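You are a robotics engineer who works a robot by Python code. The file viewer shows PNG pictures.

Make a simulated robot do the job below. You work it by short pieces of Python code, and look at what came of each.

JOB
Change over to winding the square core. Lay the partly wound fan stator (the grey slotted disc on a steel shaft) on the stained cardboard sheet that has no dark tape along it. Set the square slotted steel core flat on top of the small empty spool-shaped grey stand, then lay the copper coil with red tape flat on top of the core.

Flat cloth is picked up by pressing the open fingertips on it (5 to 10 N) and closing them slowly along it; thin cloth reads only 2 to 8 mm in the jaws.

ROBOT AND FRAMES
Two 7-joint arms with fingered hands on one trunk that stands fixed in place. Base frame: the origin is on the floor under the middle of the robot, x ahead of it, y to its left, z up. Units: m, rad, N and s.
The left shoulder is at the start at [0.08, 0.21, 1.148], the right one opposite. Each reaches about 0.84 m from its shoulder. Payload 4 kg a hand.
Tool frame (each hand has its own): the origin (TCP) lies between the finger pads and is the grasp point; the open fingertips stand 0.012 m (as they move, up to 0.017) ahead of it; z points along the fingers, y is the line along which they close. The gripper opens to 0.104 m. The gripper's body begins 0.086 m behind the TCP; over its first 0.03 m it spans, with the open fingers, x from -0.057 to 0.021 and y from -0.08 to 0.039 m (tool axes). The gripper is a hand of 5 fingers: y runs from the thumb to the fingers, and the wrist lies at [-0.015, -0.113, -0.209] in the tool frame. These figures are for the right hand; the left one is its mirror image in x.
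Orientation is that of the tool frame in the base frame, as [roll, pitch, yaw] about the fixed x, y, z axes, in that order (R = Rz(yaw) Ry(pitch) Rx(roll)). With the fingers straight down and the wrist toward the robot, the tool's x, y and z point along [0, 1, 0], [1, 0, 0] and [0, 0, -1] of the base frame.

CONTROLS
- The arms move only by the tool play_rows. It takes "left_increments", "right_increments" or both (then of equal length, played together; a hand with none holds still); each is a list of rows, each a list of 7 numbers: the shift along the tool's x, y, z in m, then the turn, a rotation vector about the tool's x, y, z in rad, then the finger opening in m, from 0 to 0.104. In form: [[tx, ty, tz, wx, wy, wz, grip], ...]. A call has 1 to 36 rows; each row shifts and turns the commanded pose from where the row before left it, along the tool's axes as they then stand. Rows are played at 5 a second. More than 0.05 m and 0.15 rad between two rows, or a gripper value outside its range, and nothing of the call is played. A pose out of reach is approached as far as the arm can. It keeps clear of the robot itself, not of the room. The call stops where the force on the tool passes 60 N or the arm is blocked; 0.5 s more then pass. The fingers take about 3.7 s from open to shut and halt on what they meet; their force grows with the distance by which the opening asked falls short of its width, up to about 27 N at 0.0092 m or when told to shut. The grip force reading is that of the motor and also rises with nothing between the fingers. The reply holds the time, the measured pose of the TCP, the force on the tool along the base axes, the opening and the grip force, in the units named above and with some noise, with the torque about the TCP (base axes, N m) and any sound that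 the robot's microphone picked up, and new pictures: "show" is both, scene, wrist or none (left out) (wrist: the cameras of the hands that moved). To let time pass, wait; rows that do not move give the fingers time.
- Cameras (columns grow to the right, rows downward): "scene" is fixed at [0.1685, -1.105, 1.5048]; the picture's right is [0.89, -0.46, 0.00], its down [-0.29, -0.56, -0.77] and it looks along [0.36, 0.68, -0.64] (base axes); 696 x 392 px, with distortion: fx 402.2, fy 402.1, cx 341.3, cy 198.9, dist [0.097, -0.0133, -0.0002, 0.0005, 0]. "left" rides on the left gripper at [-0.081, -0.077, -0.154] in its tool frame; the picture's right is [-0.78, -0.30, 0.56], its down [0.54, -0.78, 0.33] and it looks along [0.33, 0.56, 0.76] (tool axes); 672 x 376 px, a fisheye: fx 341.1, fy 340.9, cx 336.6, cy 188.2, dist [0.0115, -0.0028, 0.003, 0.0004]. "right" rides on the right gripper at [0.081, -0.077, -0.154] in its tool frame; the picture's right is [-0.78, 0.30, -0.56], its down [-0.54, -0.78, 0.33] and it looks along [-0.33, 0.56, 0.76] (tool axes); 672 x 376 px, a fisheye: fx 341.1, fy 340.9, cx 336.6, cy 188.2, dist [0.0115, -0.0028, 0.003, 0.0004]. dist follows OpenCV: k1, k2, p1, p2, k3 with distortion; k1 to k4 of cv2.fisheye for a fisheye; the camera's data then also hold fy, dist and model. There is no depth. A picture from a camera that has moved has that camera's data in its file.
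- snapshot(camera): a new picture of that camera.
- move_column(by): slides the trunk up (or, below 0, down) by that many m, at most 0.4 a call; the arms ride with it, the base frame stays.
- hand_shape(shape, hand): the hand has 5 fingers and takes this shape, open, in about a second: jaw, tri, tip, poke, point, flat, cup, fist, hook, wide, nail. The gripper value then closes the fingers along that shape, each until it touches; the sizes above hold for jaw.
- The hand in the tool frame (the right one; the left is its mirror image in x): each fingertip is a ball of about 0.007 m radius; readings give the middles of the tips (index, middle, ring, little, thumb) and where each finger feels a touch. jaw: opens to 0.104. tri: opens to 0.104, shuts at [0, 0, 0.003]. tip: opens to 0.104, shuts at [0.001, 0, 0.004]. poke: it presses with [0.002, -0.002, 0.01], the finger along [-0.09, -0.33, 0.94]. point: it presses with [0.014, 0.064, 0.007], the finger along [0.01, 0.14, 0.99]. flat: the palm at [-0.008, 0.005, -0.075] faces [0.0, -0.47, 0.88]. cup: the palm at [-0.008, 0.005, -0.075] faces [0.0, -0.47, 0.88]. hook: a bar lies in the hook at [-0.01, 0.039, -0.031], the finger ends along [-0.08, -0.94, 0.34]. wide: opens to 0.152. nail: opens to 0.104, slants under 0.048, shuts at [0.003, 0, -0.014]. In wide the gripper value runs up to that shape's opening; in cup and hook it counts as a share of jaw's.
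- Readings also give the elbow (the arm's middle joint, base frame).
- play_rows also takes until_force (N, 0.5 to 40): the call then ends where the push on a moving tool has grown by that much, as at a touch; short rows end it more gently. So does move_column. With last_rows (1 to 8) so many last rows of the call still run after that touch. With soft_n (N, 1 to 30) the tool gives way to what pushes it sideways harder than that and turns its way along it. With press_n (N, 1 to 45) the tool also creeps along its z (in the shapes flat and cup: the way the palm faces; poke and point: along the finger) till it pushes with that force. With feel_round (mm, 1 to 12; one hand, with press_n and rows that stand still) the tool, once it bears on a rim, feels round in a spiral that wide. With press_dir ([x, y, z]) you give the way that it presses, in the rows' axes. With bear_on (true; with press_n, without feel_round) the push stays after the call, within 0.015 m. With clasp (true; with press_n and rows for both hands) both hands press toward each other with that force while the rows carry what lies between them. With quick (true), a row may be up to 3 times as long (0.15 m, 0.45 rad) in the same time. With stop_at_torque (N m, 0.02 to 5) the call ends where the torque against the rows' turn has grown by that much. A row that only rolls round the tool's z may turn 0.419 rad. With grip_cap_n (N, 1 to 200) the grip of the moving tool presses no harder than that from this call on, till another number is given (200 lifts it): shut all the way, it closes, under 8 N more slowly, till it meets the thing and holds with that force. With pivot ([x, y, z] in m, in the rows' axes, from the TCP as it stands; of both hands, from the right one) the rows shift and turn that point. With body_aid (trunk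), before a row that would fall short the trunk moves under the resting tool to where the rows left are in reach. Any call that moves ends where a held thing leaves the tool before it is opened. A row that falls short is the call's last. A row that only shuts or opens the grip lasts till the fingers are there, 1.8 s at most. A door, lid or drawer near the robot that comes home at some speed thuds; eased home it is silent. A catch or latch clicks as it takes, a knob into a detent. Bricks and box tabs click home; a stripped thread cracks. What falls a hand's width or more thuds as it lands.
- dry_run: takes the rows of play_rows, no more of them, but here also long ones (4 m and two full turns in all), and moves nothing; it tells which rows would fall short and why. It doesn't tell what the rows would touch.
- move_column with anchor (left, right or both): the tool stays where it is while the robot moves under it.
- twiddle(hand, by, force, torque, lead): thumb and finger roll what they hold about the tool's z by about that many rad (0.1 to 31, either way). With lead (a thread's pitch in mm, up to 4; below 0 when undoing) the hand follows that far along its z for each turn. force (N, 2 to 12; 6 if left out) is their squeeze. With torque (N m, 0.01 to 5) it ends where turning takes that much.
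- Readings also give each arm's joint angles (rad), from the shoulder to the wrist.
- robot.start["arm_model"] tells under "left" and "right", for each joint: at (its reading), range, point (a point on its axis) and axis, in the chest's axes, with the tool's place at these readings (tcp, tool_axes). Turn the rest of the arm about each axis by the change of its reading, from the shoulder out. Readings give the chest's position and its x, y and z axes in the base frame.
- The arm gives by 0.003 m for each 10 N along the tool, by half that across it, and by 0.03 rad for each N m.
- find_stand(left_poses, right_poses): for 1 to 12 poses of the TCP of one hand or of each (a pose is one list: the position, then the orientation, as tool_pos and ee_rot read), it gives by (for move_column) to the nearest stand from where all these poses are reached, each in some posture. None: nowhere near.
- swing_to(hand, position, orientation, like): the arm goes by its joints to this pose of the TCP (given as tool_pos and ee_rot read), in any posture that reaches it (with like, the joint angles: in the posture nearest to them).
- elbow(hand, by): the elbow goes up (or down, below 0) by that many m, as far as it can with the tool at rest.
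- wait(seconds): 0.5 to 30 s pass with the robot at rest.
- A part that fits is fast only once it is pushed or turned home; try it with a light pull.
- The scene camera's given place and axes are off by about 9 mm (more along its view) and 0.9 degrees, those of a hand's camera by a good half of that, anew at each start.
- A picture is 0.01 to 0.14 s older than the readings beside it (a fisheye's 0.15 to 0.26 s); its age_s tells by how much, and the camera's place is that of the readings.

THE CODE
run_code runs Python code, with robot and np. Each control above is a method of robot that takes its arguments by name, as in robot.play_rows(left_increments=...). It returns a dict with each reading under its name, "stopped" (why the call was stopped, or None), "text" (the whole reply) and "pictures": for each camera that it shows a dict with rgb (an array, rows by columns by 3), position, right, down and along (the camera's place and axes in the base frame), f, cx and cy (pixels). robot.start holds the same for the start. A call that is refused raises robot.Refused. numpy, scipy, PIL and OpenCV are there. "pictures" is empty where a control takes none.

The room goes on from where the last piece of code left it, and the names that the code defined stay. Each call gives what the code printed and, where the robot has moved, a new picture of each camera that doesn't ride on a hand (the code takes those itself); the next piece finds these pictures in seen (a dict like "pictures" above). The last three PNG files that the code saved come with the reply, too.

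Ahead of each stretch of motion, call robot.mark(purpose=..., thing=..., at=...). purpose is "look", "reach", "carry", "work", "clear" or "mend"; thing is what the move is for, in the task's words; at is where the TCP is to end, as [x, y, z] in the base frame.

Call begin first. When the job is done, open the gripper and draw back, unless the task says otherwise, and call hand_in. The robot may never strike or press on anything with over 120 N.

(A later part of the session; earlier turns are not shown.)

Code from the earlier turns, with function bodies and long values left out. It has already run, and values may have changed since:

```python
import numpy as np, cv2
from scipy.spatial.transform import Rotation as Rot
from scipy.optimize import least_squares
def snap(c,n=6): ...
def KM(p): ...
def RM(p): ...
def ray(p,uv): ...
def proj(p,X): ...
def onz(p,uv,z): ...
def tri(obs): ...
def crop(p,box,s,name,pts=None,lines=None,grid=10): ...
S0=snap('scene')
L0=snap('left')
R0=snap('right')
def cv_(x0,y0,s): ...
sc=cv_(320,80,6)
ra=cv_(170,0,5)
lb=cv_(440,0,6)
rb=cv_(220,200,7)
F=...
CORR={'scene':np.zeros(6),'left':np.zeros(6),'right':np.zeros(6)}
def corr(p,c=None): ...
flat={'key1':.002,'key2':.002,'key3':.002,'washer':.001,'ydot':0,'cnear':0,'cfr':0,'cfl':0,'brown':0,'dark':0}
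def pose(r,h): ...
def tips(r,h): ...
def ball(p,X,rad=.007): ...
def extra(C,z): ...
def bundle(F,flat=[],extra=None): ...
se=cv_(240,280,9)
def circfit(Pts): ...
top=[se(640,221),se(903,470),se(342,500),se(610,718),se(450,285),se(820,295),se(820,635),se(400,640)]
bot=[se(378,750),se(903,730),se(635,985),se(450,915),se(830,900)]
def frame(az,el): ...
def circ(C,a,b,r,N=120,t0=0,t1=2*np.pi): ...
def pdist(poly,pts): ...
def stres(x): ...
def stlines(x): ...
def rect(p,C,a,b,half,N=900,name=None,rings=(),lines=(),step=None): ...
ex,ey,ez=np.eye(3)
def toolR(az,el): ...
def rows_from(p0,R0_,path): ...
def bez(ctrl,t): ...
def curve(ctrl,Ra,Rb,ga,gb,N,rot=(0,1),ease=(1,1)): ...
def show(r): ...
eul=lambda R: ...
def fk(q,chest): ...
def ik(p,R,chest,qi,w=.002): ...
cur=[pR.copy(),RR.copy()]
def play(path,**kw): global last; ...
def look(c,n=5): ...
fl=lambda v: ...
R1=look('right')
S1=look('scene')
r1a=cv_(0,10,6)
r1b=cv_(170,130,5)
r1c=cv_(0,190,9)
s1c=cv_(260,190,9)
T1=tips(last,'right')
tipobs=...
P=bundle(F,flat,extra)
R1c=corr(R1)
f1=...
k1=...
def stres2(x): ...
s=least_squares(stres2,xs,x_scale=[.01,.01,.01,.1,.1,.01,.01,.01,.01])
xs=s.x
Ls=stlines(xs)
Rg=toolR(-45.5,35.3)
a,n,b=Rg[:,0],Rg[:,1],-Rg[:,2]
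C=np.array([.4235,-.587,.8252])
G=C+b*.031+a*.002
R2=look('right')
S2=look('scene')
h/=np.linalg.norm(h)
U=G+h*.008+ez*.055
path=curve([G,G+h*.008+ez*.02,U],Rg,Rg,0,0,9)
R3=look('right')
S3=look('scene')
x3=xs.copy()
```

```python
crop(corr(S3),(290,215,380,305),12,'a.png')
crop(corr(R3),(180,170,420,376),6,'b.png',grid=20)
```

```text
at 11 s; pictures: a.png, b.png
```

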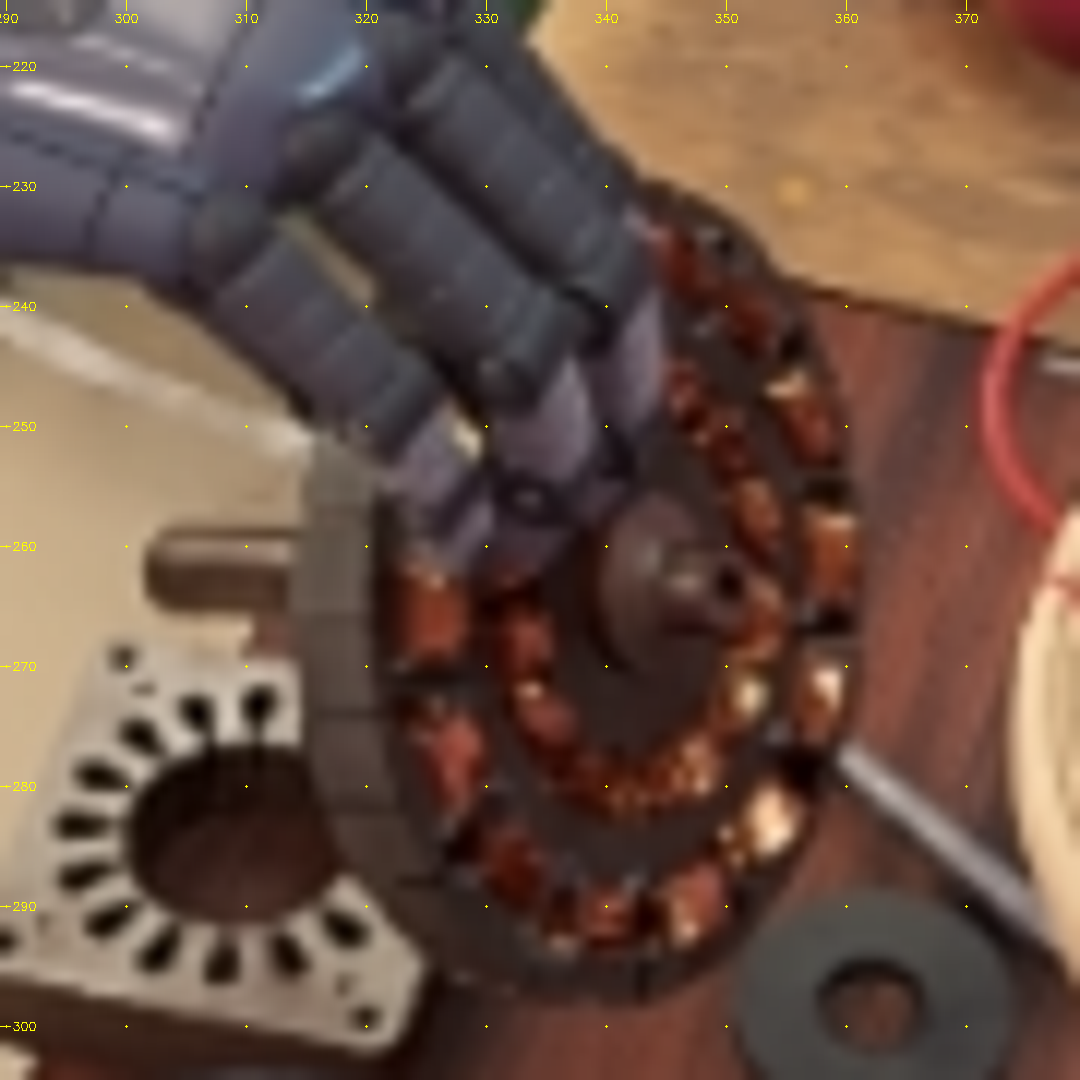

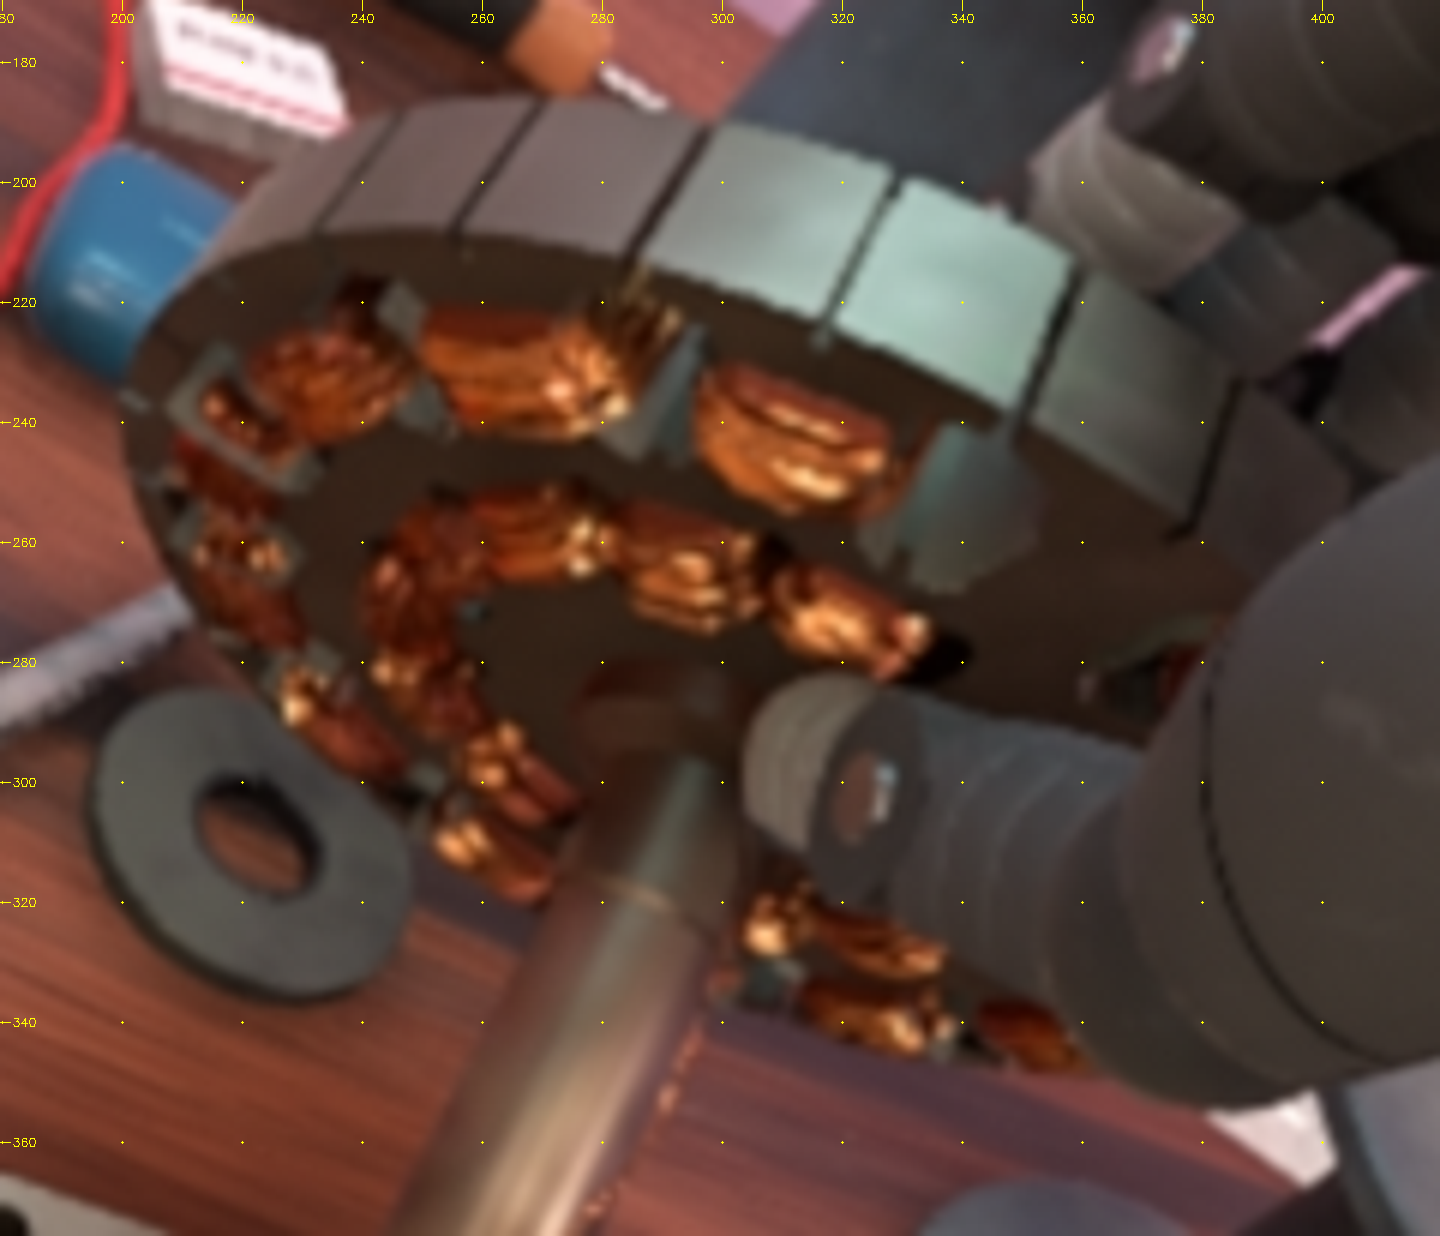

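```python
s3=cv_(290,215,12);r3=cv_(180,170,6);S3c=corr(S3);R3c=corr(R3)
fS=[s3(*q) for q in [(650,180),(720,207),(785,275),(835,380),(862,520),(860,660),(830,790),(770,905),(700,980),(620,1008),(372,560),(375,700),(400,820)]]
kS=[s3(*q) for q in [(303,480),(292,600),(300,730),(335,860),(410,955)]]
fR=[r3(*q) for q in [(400,112),(540,97),(710,122),(900,172),(1078,262),(1240,378)]]
kR=[r3(*q) for q in [(320,236),(457,228),(632,255),(828,320),(1020,412),(1192,525),(205,275),(135,355),(122,450),(175,590),(270,710),(390,820),(800,1030),(1000,1072)]]
def res3(x):
    C=x[:3];n,a,b=frame(x[3],x[4]);r,t,l1,l2=x[5:9]
    f=circ(C+n*t/2,a,b,r);k=circ(C-n*t/2,a,b,r);ax=proj(R3c,C-np.outer(np.linspace(0,.12,20),n))
    return np.r_[pdist(proj(S3c,f),fS),pdist(proj(S3c,k),kS),.5*pdist(proj(R3c,f),fR),.5*pdist(proj(R3c,k),kR),.5*pdist(ax,[r3(635,905),r3(493,1230)]),
       proj(S3c,C+n*l1)-s3(730,583),proj(S3c,C-n*l2)-s3(172,570)]
s=least_squares(res3,x3-np.array([0,0,0,0,.25,0,0,0,0]),x_scale=[.01,.01,.01,.1,.1,.01,.01,.01,.01]);x3=s.x
print(np.round(x3,4),np.degrees(x3[3:5]),s.cost)
p3,Q3=pose(last,'right');n3=frame(x3[3],x3[4])[0]
Ct=Q3.T@(x3[:3]-p3);nt=Q3.T@n3;print('in tool',Ct,nt)
Ls=stlines(x3);print(Ls[1][:,2].min(),Ls[2])
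print('rest angle',np.degrees(np.arctan((x3[5]-.0085)/(x3[8]-x3[6]/2))))
for t_ in last['right_fingertips']:
    d=np.array(t_)-Ct;print('axial',round(d@nt,4),'radial',round(np.linalg.norm(d-(d@nt)*nt),4))
crop(S3c,(290,215,380,305),8,'a.png',lines=Ls)
crop(R3c,(180,170,420,376),4,'b.png',grid=20,lines=Ls)
```

```text
[ 0.4248 -0.5881  0.8726 -0.9684  0.443   0.0694  0.0156  0.0278  0.0983] [-55.48747011  25.37980718] 3.0778749944388295
in tool [-0.00178241 -0.00809189  0.0342013 ] [-0.15566794  0.97556833  0.15502877]
0.8065577648262534 [[ 0.43900094 -0.6088202   0.88451716]
 [ 0.37444215 -0.51493056  0.83046205]]
rest angle 33.939242323389735
axial 0.017 radial 0.0348
axial 0.0174 radial 0.0344
axial 0.0173 radial 0.0437
axial 0.0177 radial 0.0621
axial -0.0192 radial 0.0289
at 11 s; pictures: a.png, b.png
```

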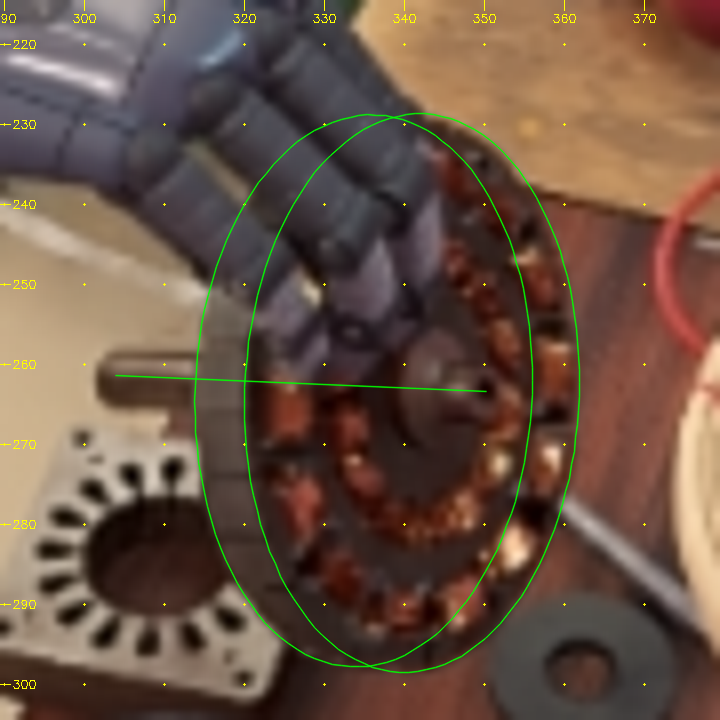

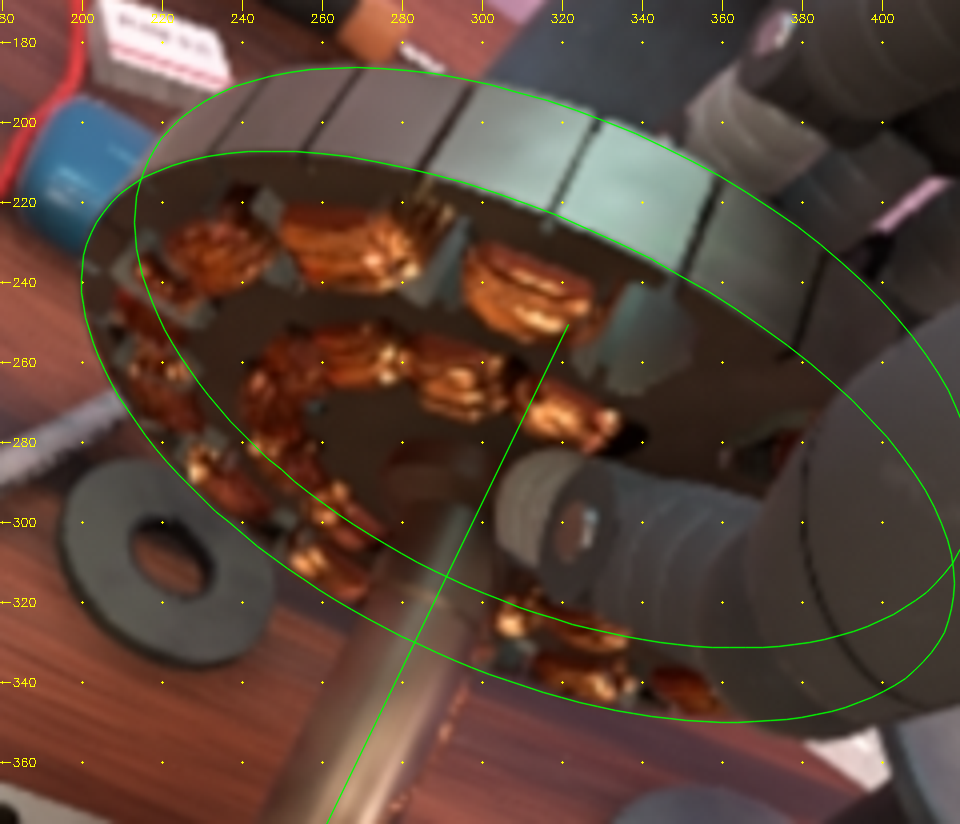

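```python
ZC=.7635
Rp=toolR(-25,35.3);np_=Rp@nt;azp=np.arctan2(np_[1],np_[0]);elp=np.arcsin(np_[2]);_,ap,bp=frame(azp,elp)
rim_off=Rp@Ct-np_*.011-bp*.0694
Kc=np.array([.781,-.288,ZC]);Gp=Kc-rim_off;print(np.degrees([azp,elp]),Gp)
A=Gp+ez*.016
path=curve([U,U+[.01,.03,.085],A+[-.035,-.02,.115],A],Rg,Rp,0,0,24,rot=(.1,.85))
sp=circ(np.array([.66,-.392,.818]),ex,ey,.048,24)
mind=[]
for q,Q,g in path:
    nn=Q@nt;_,aa,bb=frame(np.arctan2(nn[1],nn[0]),np.arcsin(nn[2]));cc=circ(q+Q@Ct,aa,bb,.07,60)
    mind.append(np.linalg.norm(cc[:,None]-np.r_[sp,[[.66,-.392,.82]]],axis=-1).min())
print(np.round(mind,3),np.round([q[2] for q,_,_ in path],3))
d=robot.dry_run(right_increments=rows_from(cur[0],cur[1],path))['text'];print(d)
if 'every row' in d and min(mind)>.03:
    robot.mark(purpose='carry',thing='partly wound fan stator',at=fl(Gp))
    r=play(path)
    R4=look('right');S4=look('scene');L4=look('left')
    def held():
        p,Q=pose(last,'right');x=x3.copy();x[:3]=p+Q@Ct;nn=Q@nt;x[3]=np.arctan2(nn[1],nn[0]);x[4]=np.arcsin(nn[2]);return x
    x4=held()
    crop(corr(R4),(0,0,672,376),2,'a.png',lines=stlines(x4),grid=0)
    crop(corr(S4),(330,120,460,230),8,'b.png',lines=stlines(x4))
    crop(corr(L4),(440,0,672,200),5,'c.png',lines=stlines(x4),grid=20)
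```

```text
[-34.9674118   25.92630842] [ 0.75306868 -0.26910321  0.86331368]
[0.195 0.193 0.187 0.176 0.161 0.143 0.124 0.106 0.089 0.075 0.063 0.055
 0.052 0.049 0.045 0.04  0.035 0.035 0.037 0.041 0.043 0.045 0.045 0.045] [0.908 0.916 0.926 0.936 0.945 0.953 0.958 0.963 0.965 0.967 0.968 0.967
 0.965 0.963 0.959 0.953 0.946 0.937 0.926 0.914 0.901 0.89  0.882 0.879]
every row is in reach
right fingertips at the last pose, as now bent (base frame): [[0.767, -0.27, 0.884], [0.759, -0.285, 0.883], [0.748, -0.296, 0.886], [0.736, -0.307, 0.896], [0.739, -0.259, 0.864]]
stopped None
time_s 16.3
right_tool_pos [0.7522, -0.2686, 0.8791]
right_ee_rot [2.528, 0.003, 1.133]
right_force [0.1, -0.3, -15.3]
right_wrist_torque [0.08, 0.1, 0.0]
right_finger_gap 0.0129
right_gripper_force 27.1
right_fingertips [[0.0047, 0.0152, 0.0039], [-0.0127, 0.0129, 0.0037], [-0.0276, 0.0104, -0.0011], [-0.0417, 0.0111, -0.0128], [0.0025, -0.0228, 0.0028]]
right_joint angles [0.36, 0.824, -0.806, 1.08, -0.485, -0.88, 1.121]
right_elbow [0.2722, -0.2992, 0.9331]
chest position [0.006, 0.0002, 1.1481]
  | right_shape: jaw
  | right_touch: [[0.0044, 0.0114, 0.0039], [-0.0113, 0.0075, 0.0033], [-0.0273, 0.0071, -0.0046], -, [0.0018, -0.0177, 0.0038]]
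  | right joints allow a turn about the tool's z of: [1.222, -1.047]
err [-0.0009  0.0005 -0.0002] [ 0.0025 -0.0033 -0.0005]
at 16 s; pictures: scene, a.png, b.png, c.png
```

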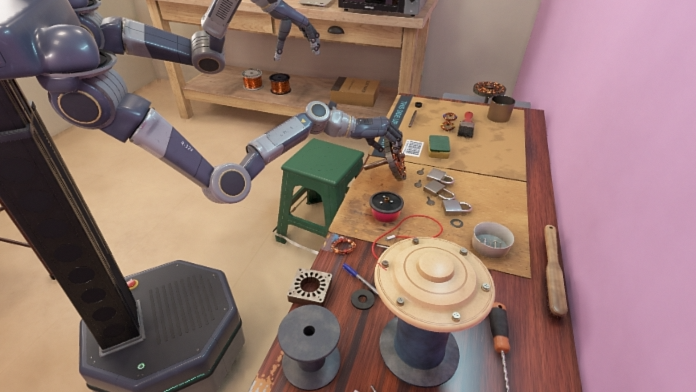

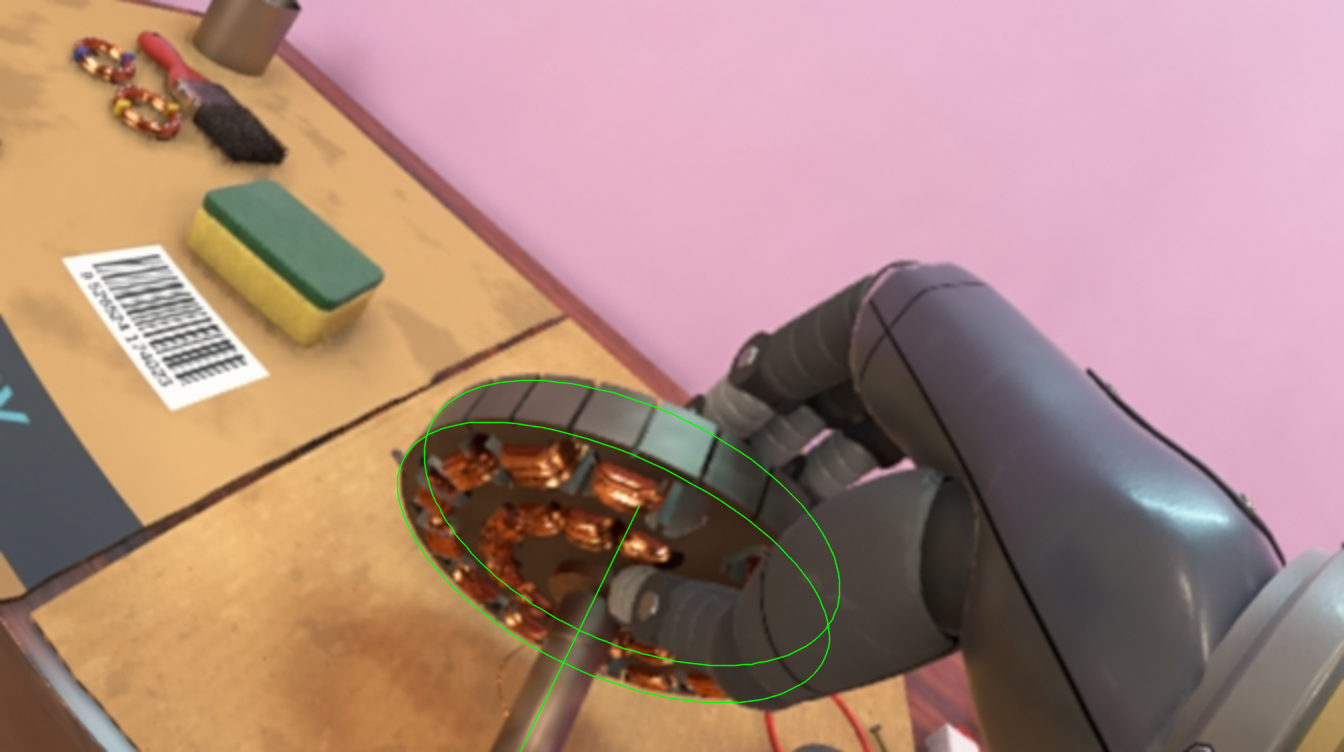

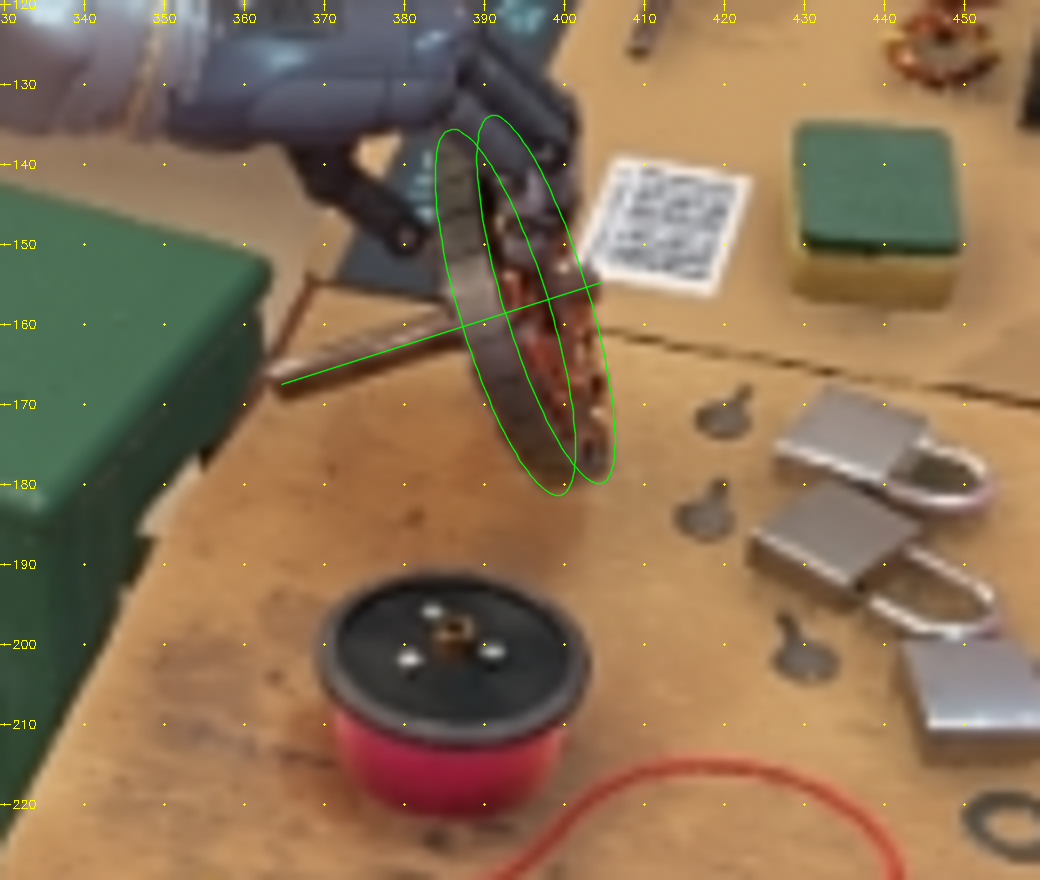

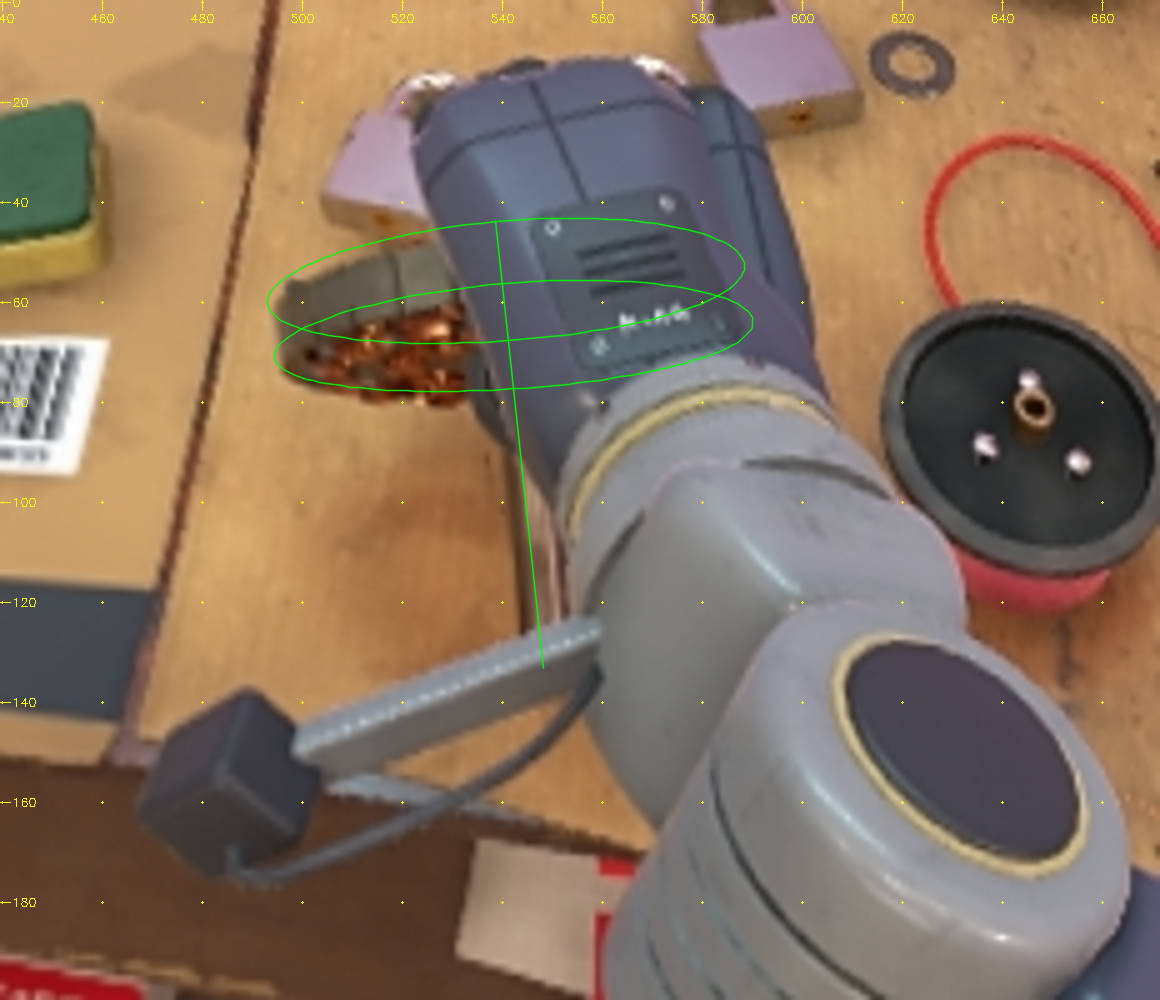

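```python
path=[(A-ez*.003*(i+1),Rp,0) for i in range(9)]
r=play(path,until_force=5)
x5=held();print(stlines(x5)[1][:,2].min(),stlines(x5)[2])
```

```text
stopped stopped in row 9 (right hand): the force on the tool changed by as much as was asked; the commanded pose now lies on the row's line, as far along as the tool got
time_s 18.6
right_tool_pos [0.7513, -0.2671, 0.8606]
right_ee_rot [2.528, 0.003, 1.133]
right_force [-0.8, 0.3, -12.0]
right_wrist_torque [0.05, 0.13, 0.02]
right_finger_gap 0.0129
right_gripper_force 27.0
right_fingertips [[0.0047, 0.0152, 0.0039], [-0.0127, 0.0129, 0.0037], [-0.0274, 0.0115, -0.0007], [-0.0414, 0.012, -0.013], [0.0025, -0.0228, 0.0028]]
right_joint angles [0.351, 0.801, -0.806, 1.04, -0.534, -0.845, 1.171]
right_elbow [0.2677, -0.2979, 0.9284]
chest position [0.006, -0.0011, 1.148]
  | right_shape: jaw
  | right_touch: [[0.0051, 0.0103, 0.0042], [-0.0109, 0.0071, 0.0035], [-0.0265, 0.0069, -0.0025], [-0.0428, 0.0061, -0.0124], [0.0009, -0.0175, 0.0046]]
  | right joints allow a turn about the tool's z of: [1.222, -0.873]
  | stopped in row 9 (right hand): the force on the tool changed by as much as was asked; the commanded pose now lies on the row's line, as far along as the tool got
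err [0. 0. 0.] [0. 0. 0.]
0.7621296760933517 [[ 0.78288519 -0.28870529  0.84010556]
 [ 0.6898383  -0.22365622  0.78518786]]
at 19 s; pictures: scene
```

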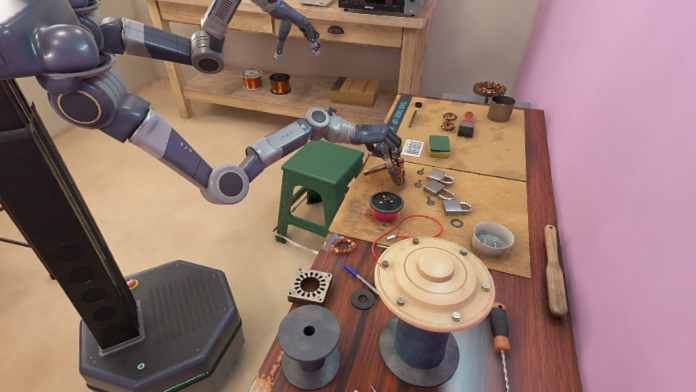

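```python
p5,Q5=cur[0].copy(),cur[1].copy();K=p5+rim_off
path=[]
for i in range(8):
    th=np.radians(9.0)*(i+1)/8;Rr=Rot.from_rotvec(-ap*th).as_matrix()
    path.append((K+Rr@(p5-K)-ez*.002*(i+1)/8,Rr@Q5,0))
for i in range(3): path.append((path[-1][0]-ez*.001,path[-1][1],0))
print(path[-1][0],np.degrees(np.arcsin((path[-1][1]@nt)[2])))
robot.mark(purpose='carry',thing='partly wound fan stator',at=fl(path[-3][0]))
r=play(path,until_force=11)
x5=held();print(stlines(x5)[1][:,2].min(),stlines(x5)[2],np.degrees(x5[3:5]))
R5=look('right');S5=look('scene')
crop(corr(R5),(0,0,672,376),2,'a.png',lines=stlines(x5),grid=0)
crop(corr(S5),(330,120,460,230),8,'b.png',lines=stlines(x5))
```

```text
[ 0.73884462 -0.2583892   0.84909631] 34.8143395872847
stopped None
time_s 20.9
right_tool_pos [0.7392, -0.259, 0.8541]
right_ee_rot [2.365, 0.031, 1.131]
right_force [3.3, -1.9, -3.7]
right_wrist_torque [0.1, 0.23, 0.0]
right_finger_gap 0.0128
right_gripper_force 27.3
right_fingertips [[0.0047, 0.0152, 0.0039], [-0.0127, 0.0132, 0.0057], [-0.0267, 0.0114, 0.0001], [-0.0414, 0.012, -0.013], [0.0026, -0.0208, 0.0035]]
right_joint angles [0.358, 0.705, -0.859, 1.061, -0.86, -0.819, 1.407]
right_elbow [0.2459, -0.2883, 0.9123]
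chest position [0.004, -0.0015, 1.1476]
  | right_shape: jaw
  | right_touch: [[0.0053, 0.0117, 0.0042], [-0.0107, 0.0086, 0.0039], [-0.0273, 0.0076, -0.0019], [-0.0428, 0.0077, -0.0123], [0.0016, -0.0167, 0.0041]]
  | right joints allow a turn about the tool's z of: [1.571, -1.571]
err [ 0.0004 -0.0006  0.005 ] [-0.0082 -0.0005 -0.0012]
0.7629624921204772 [[ 0.77314221 -0.28221002  0.84018396]
 [ 0.68873463 -0.22328322  0.7673276 ]] [-34.91974644  35.28870002]
at 21 s; pictures: scene, a.png, b.png
```

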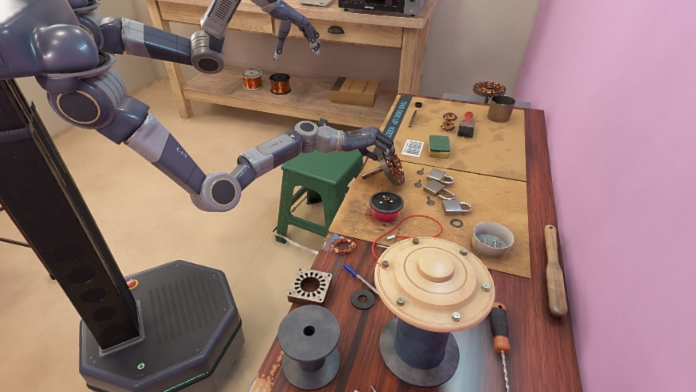

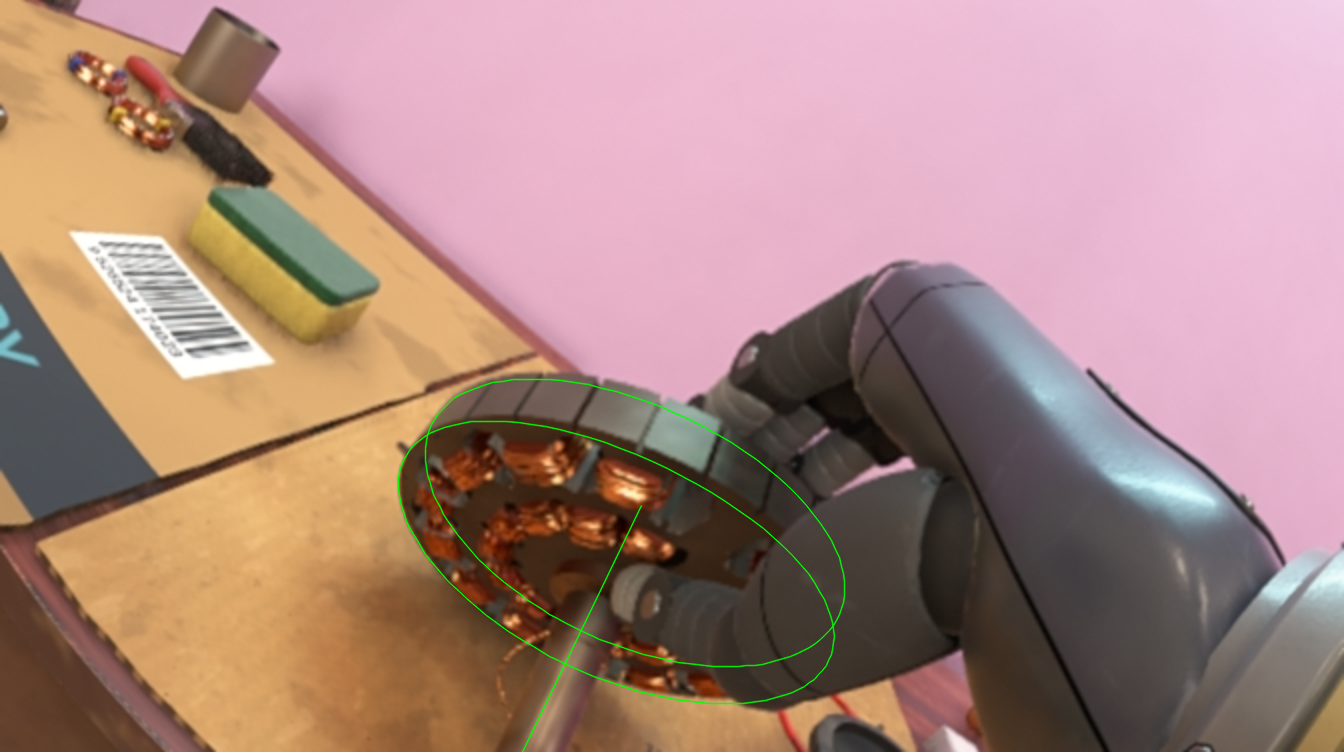

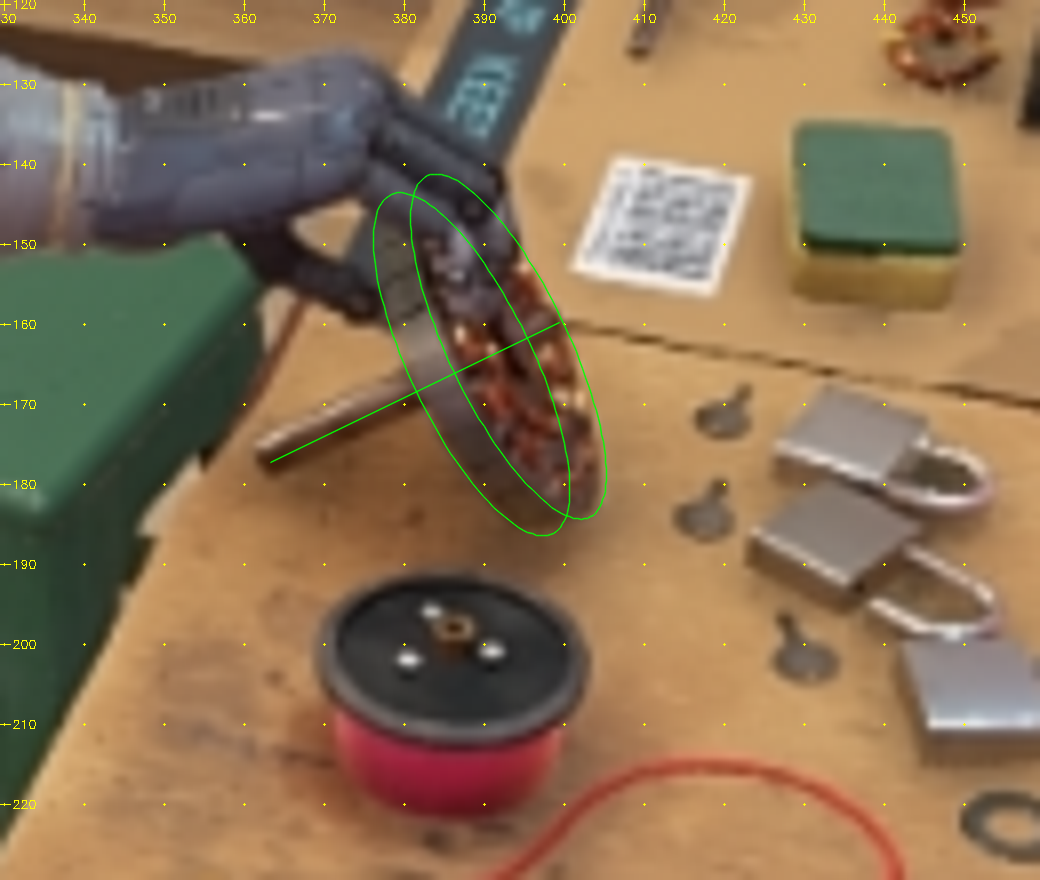

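```python
p6,Q6=pose(last,'right')
n6,a6,b6=frame(x5[3],x5[4])
robot.mark(purpose='clear',thing='partly wound fan stator',at=fl(p6+b6*.08))
q=cur[0]+ez*.002
r=play([(cur[0]+ez*.001,cur[1],.025),(q,cur[1],.052),(q,cur[1],.052)])
R6=look('right');S6=look('scene')
crop(corr(R6),(0,0,672,376),2,'a.png',lines=stlines(x5),grid=0)
crop(corr(S6),(330,120,460,230),8,'b.png',lines=stlines(x5))
crop(corr(S6),(275,225,385,320),11,'c.png')
```

```text
stopped None
time_s 24.7
right_tool_pos [0.7391, -0.2602, 0.8514]
right_ee_rot [2.371, 0.029, 1.13]
right_force [0.3, 0.3, -0.1]
right_wrist_torque [0.02, -0.01, 0.02]
right_finger_gap 0.0502
right_gripper_force 0.0
right_fingertips [[0.0059, 0.0322, 0.0039], [-0.0113, 0.0333, 0.0047], [-0.0273, 0.033, -0.0004], [-0.0422, 0.0352, -0.0121], [-0.0004, -0.0331, 0.0034]]
right_joint angles [0.354, 0.705, -0.855, 1.045, -0.862, -0.81, 1.415]
right_elbow [0.2463, -0.2865, 0.9081]
chest position [0.0041, -0.0009, 1.1479]
  | right_shape: jaw
  | right joints allow a turn about the tool's z of: [1.396, -1.571]
err [ 0.0003 -0.0018  0.0003] [-0.0022  0.0003  0.0009]
at 25 s; pictures: scene, a.png, b.png, c.png
```

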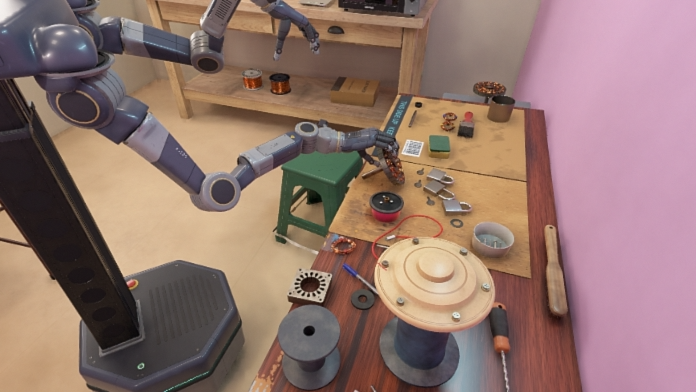

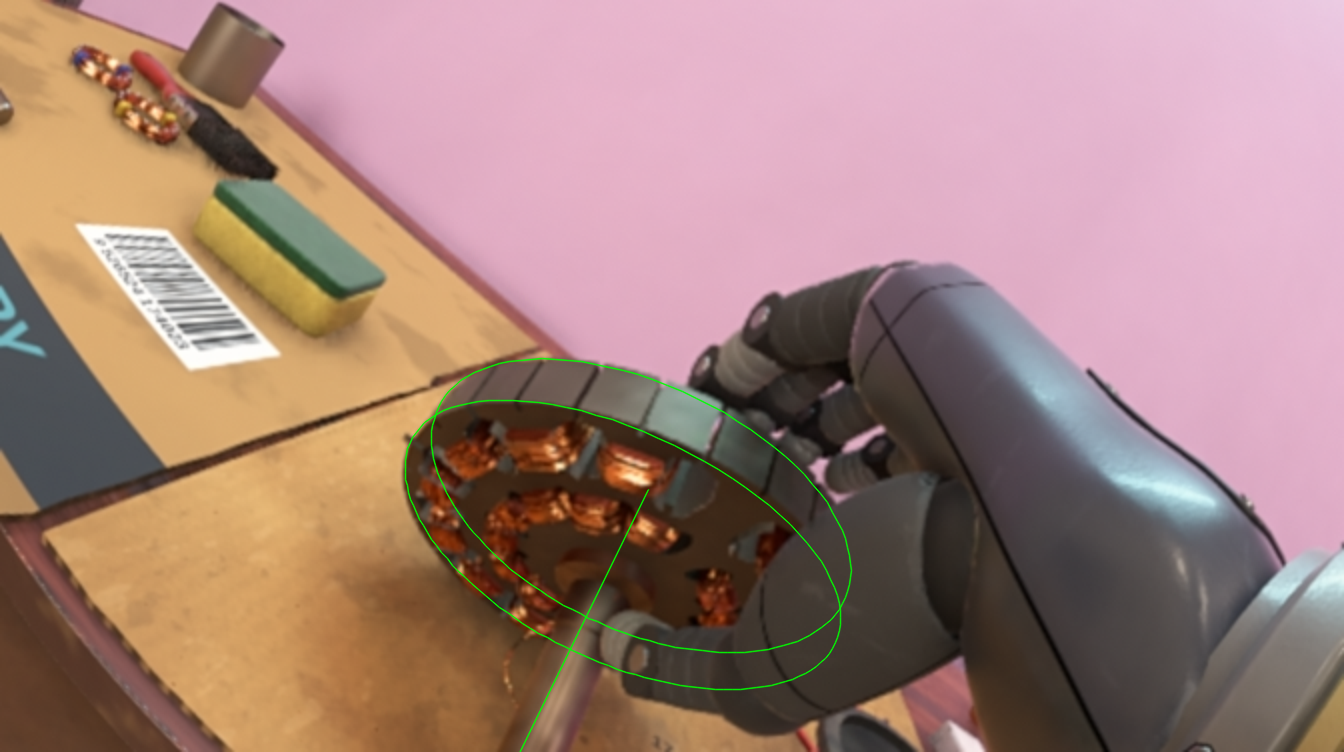

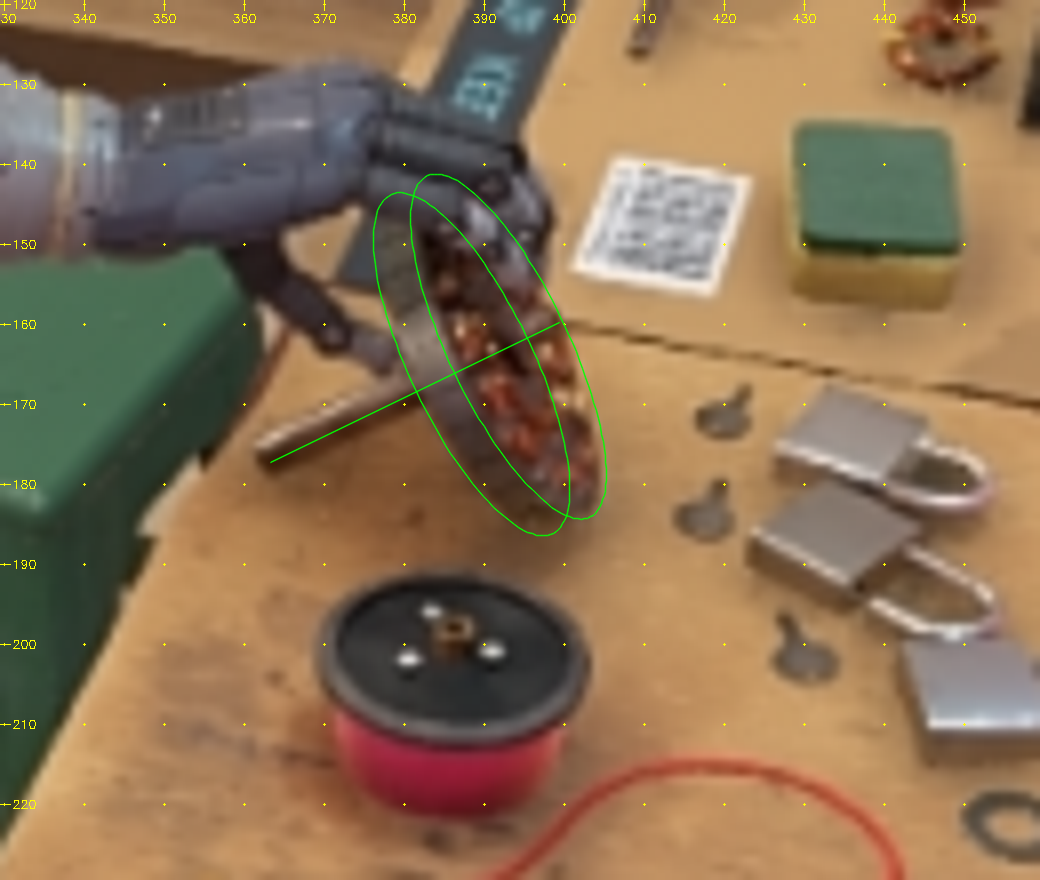

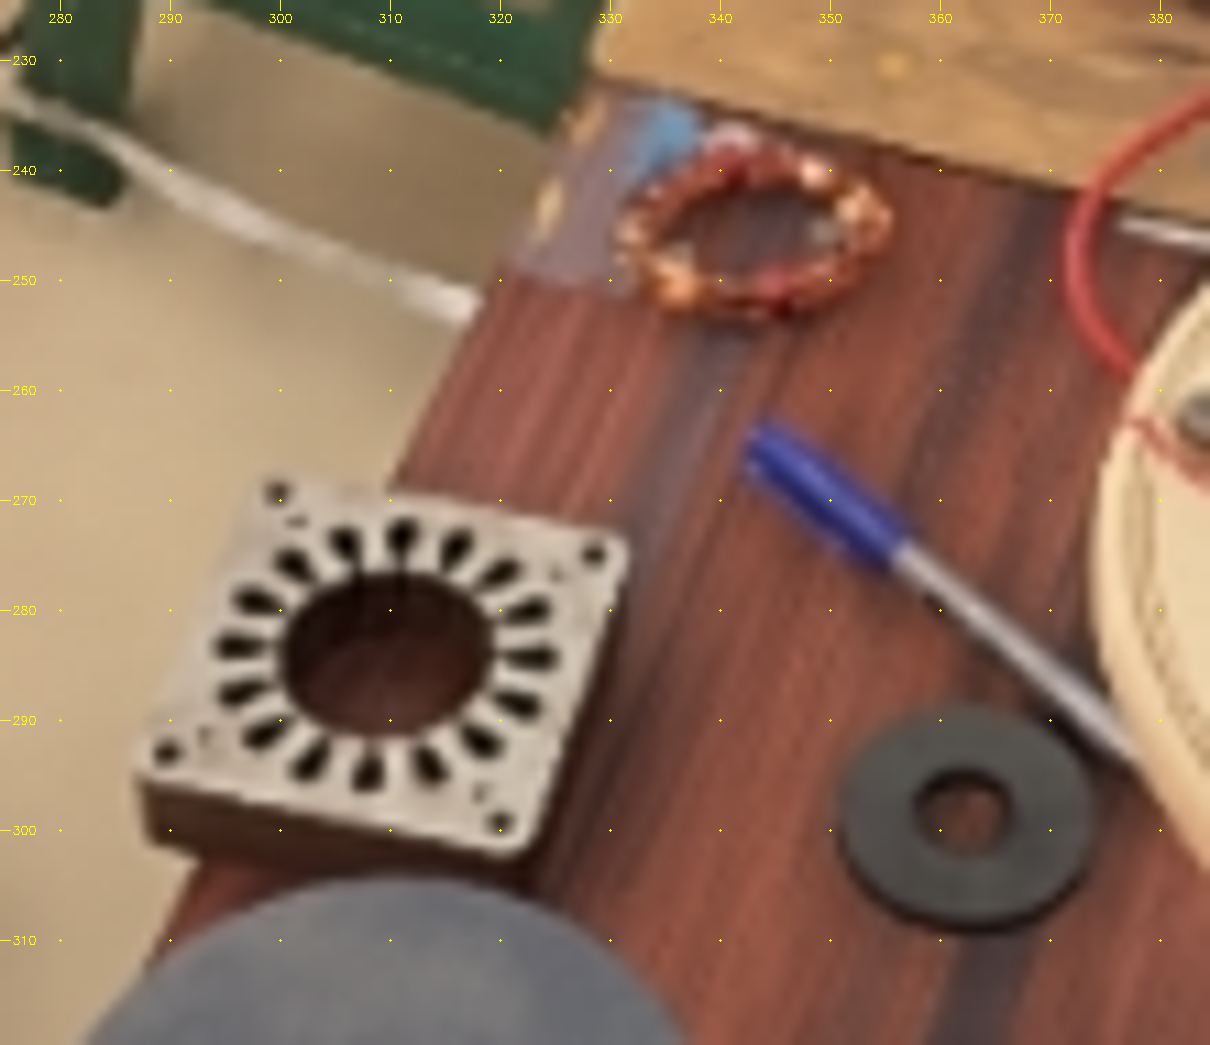

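```python
s6=cv_(275,225,11)
F['coreh2'].append((S6,s6(594,553)));F['coreh3']=[(S6,s6(499,822)),(R1,r1b(530,1113))]
F['tape2'].append((S6,s6(772,281)))
r4=cv_(0,0,2)
F['cfl'].append((R4,r4(29,612)));F['cfr'].append((R4,r4(567,319)))
P=bundle(F,flat,lambda C,z:extra(C,z)+[(z-.7618)/.001])
S=corr(S6)
for k in ['coreh1','coreh2','coreh3','tape1','tape2','cfl','cfr']: print(k,np.round(P[k],4),[np.round(proj(corr(p),P[k])-uv,1).tolist() for p,uv in F[k]])
zc=np.mean([P[k][2] for k in ['coreh1','coreh2','coreh3']])
H=onz(S,[s6(277,492),s6(594,553),s6(499,822),s6(166,753)],zc);CC=H.mean(0);print(zc,H,CC)
d1=(H[1]-H[0]+H[2]-H[3])/2;d2=(H[0]-H[3]+H[1]-H[2])/2
print(np.linalg.norm(d1),np.linalg.norm(d2),np.degrees(np.arctan2(d1[1],d1[0])),np.degrees(np.arctan2(d2[1],d2[0])))
print('bore',circfit(onz(S,[s6(276,660),s6(495,648),s6(395,570),s6(378,738),s6(310,600),s6(465,705)],zc)))
u1=d1/np.linalg.norm(d1);u2=d2/np.linalg.norm(d2)
print('edges',(onz(S,s6(582,690),zc)-CC)@u1,(onz(S,s6(330,818),zc)-CC)@u2,(onz(S,s6(500,508),zc)-CC)@u2)
for z in (.756,.758,.76,.762,.764): print(z,(onz(S,s6(230,858),z)-CC)@u2)
print('washer',circfit(onz(S,[s6(838,820),s6(1095,810),s6(970,703),s6(965,918)],.764)))
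print('bot',circfit(onz(S,bot,.763)))
for z in np.arange(.84,.87,.005): print(round(z,3),circfit(onz(S,top,z)),onz(S,se(622,458),z))
```

```text
scene [-0.0017 -0.001   0.0203  0.0104 -0.0075 -0.0075] [0.0025 0.0025 0.003  0.0025 0.0024 0.0016]
left [ 0.004   0.0034 -0.0072  0.0035 -0.0054  0.0038] [0.0009 0.0007 0.0014 0.0024 0.0028 0.0015]
right [-0.0034 -0.006   0.0094 -0.0072  0.0093 -0.0079] [0.0005 0.0004 0.0005 0.0011 0.0016 0.0012]
z card 0.7625918868655632 0.0007213141048486285 cost 38.698607410645735
coreh1 [ 0.3716 -0.4911  0.7815] [[0.2, -0.1], [-0.1, 0.1]]
coreh2 [ 0.4228 -0.5363  0.7818] [[0.1, 0.2], [-0.1, -0.1], [-0.1, 0.1]]
coreh3 [ 0.3773 -0.5888  0.782 ] [[-0.2, 0.1], [-0.0, -0.1]]
tape1 [ 0.5058 -0.4325  0.7701] [[0.0, 0.0], [-0.0, 0.0]]
tape2 [ 0.497  -0.474   0.7695] [[-0.1, -0.0], [0.1, -0.0], [0.1, -0.0]]
cfl [ 0.7735 -0.1191  0.762 ] [[-0.2, -0.3], [0.2, -0.6], [-0.5, -0.2], [0.1, 0.3]]
cfr [ 1.1142 -0.46    0.7634] [[0.0, 0.1], [0.1, 0.3], [-0.4, 0.1]]
0.7817557785716818 [[ 0.37103337 -0.49136592  0.78175578]
 [ 0.42318217 -0.53633236  0.78175578]
 [ 0.37791189 -0.58857628  0.78175578]
 [ 0.32623725 -0.5437083   0.78175578]] [ 0.37459117 -0.53999571  0.78175578]
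0.06864679017862625 0.06901132683019265 -40.86837121173755 49.26601168231767
bore (array([ 0.37462602, -0.54055851]), np.float64(0.021506715454383433), np.float64(0.0003866393307462231))
edges 0.041399236440533616 -0.041526701192578556 0.041437222038191765
0.756 -0.037086186104672035
0.758 -0.03847093747281126
0.76 -0.03985568884095049
0.762 -0.04124044020908984
0.764 -0.042625191577229105
washer (array([ 0.46774175, -0.61504402]), np.float64(0.025908083983754986), np.float64(0.00011561801156518572))
bot (array([ 0.31113143, -0.69345052]), np.float64(0.05558317301242074), np.float64(0.00029763331566315))
0.84 (array([ 0.31481008, -0.6822593 ]), np.float64(0.05617970263873596), np.float64(0.0007054421250766514)) [ 0.31469665 -0.6826808   0.84      ]
0.845 (array([ 0.31373523, -0.68538097]), np.float64(0.055749299298090145), np.float64(0.0007000375993670526)) [ 0.31362266 -0.68579924  0.845     ]
0.85 (array([ 0.31266038, -0.68850265]), np.float64(0.0553188959574366), np.float64(0.0006946330736574569)) [ 0.31254868 -0.68891769  0.85      ]
0.855 (array([ 0.31158552, -0.69162433]), np.float64(0.05488849261679133), np.float64(0.0006892285479478743)) [ 0.3114747  -0.69203614  0.855     ]
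0.86 (array([ 0.31051067, -0.694746  ]), np.float64(0.05445808927614331), np.float64(0.0006838240222383007)) [ 0.31040071 -0.69515459  0.86      ]
0.865 (array([ 0.30943582, -0.69786768]), np.float64(0.05402768593549042), np.float64(0.00067841949652872)) [ 0.30932673 -0.69827303  0.865     ]
0.87 (array([ 0.30836096, -0.70098936]), np.float64(0.05359728259484498), np.float64(0.0006730149708191557)) [ 0.30825274 -0.70139148  0.87      ]
at 25 s; pictures: none, as the robot has not moved
```

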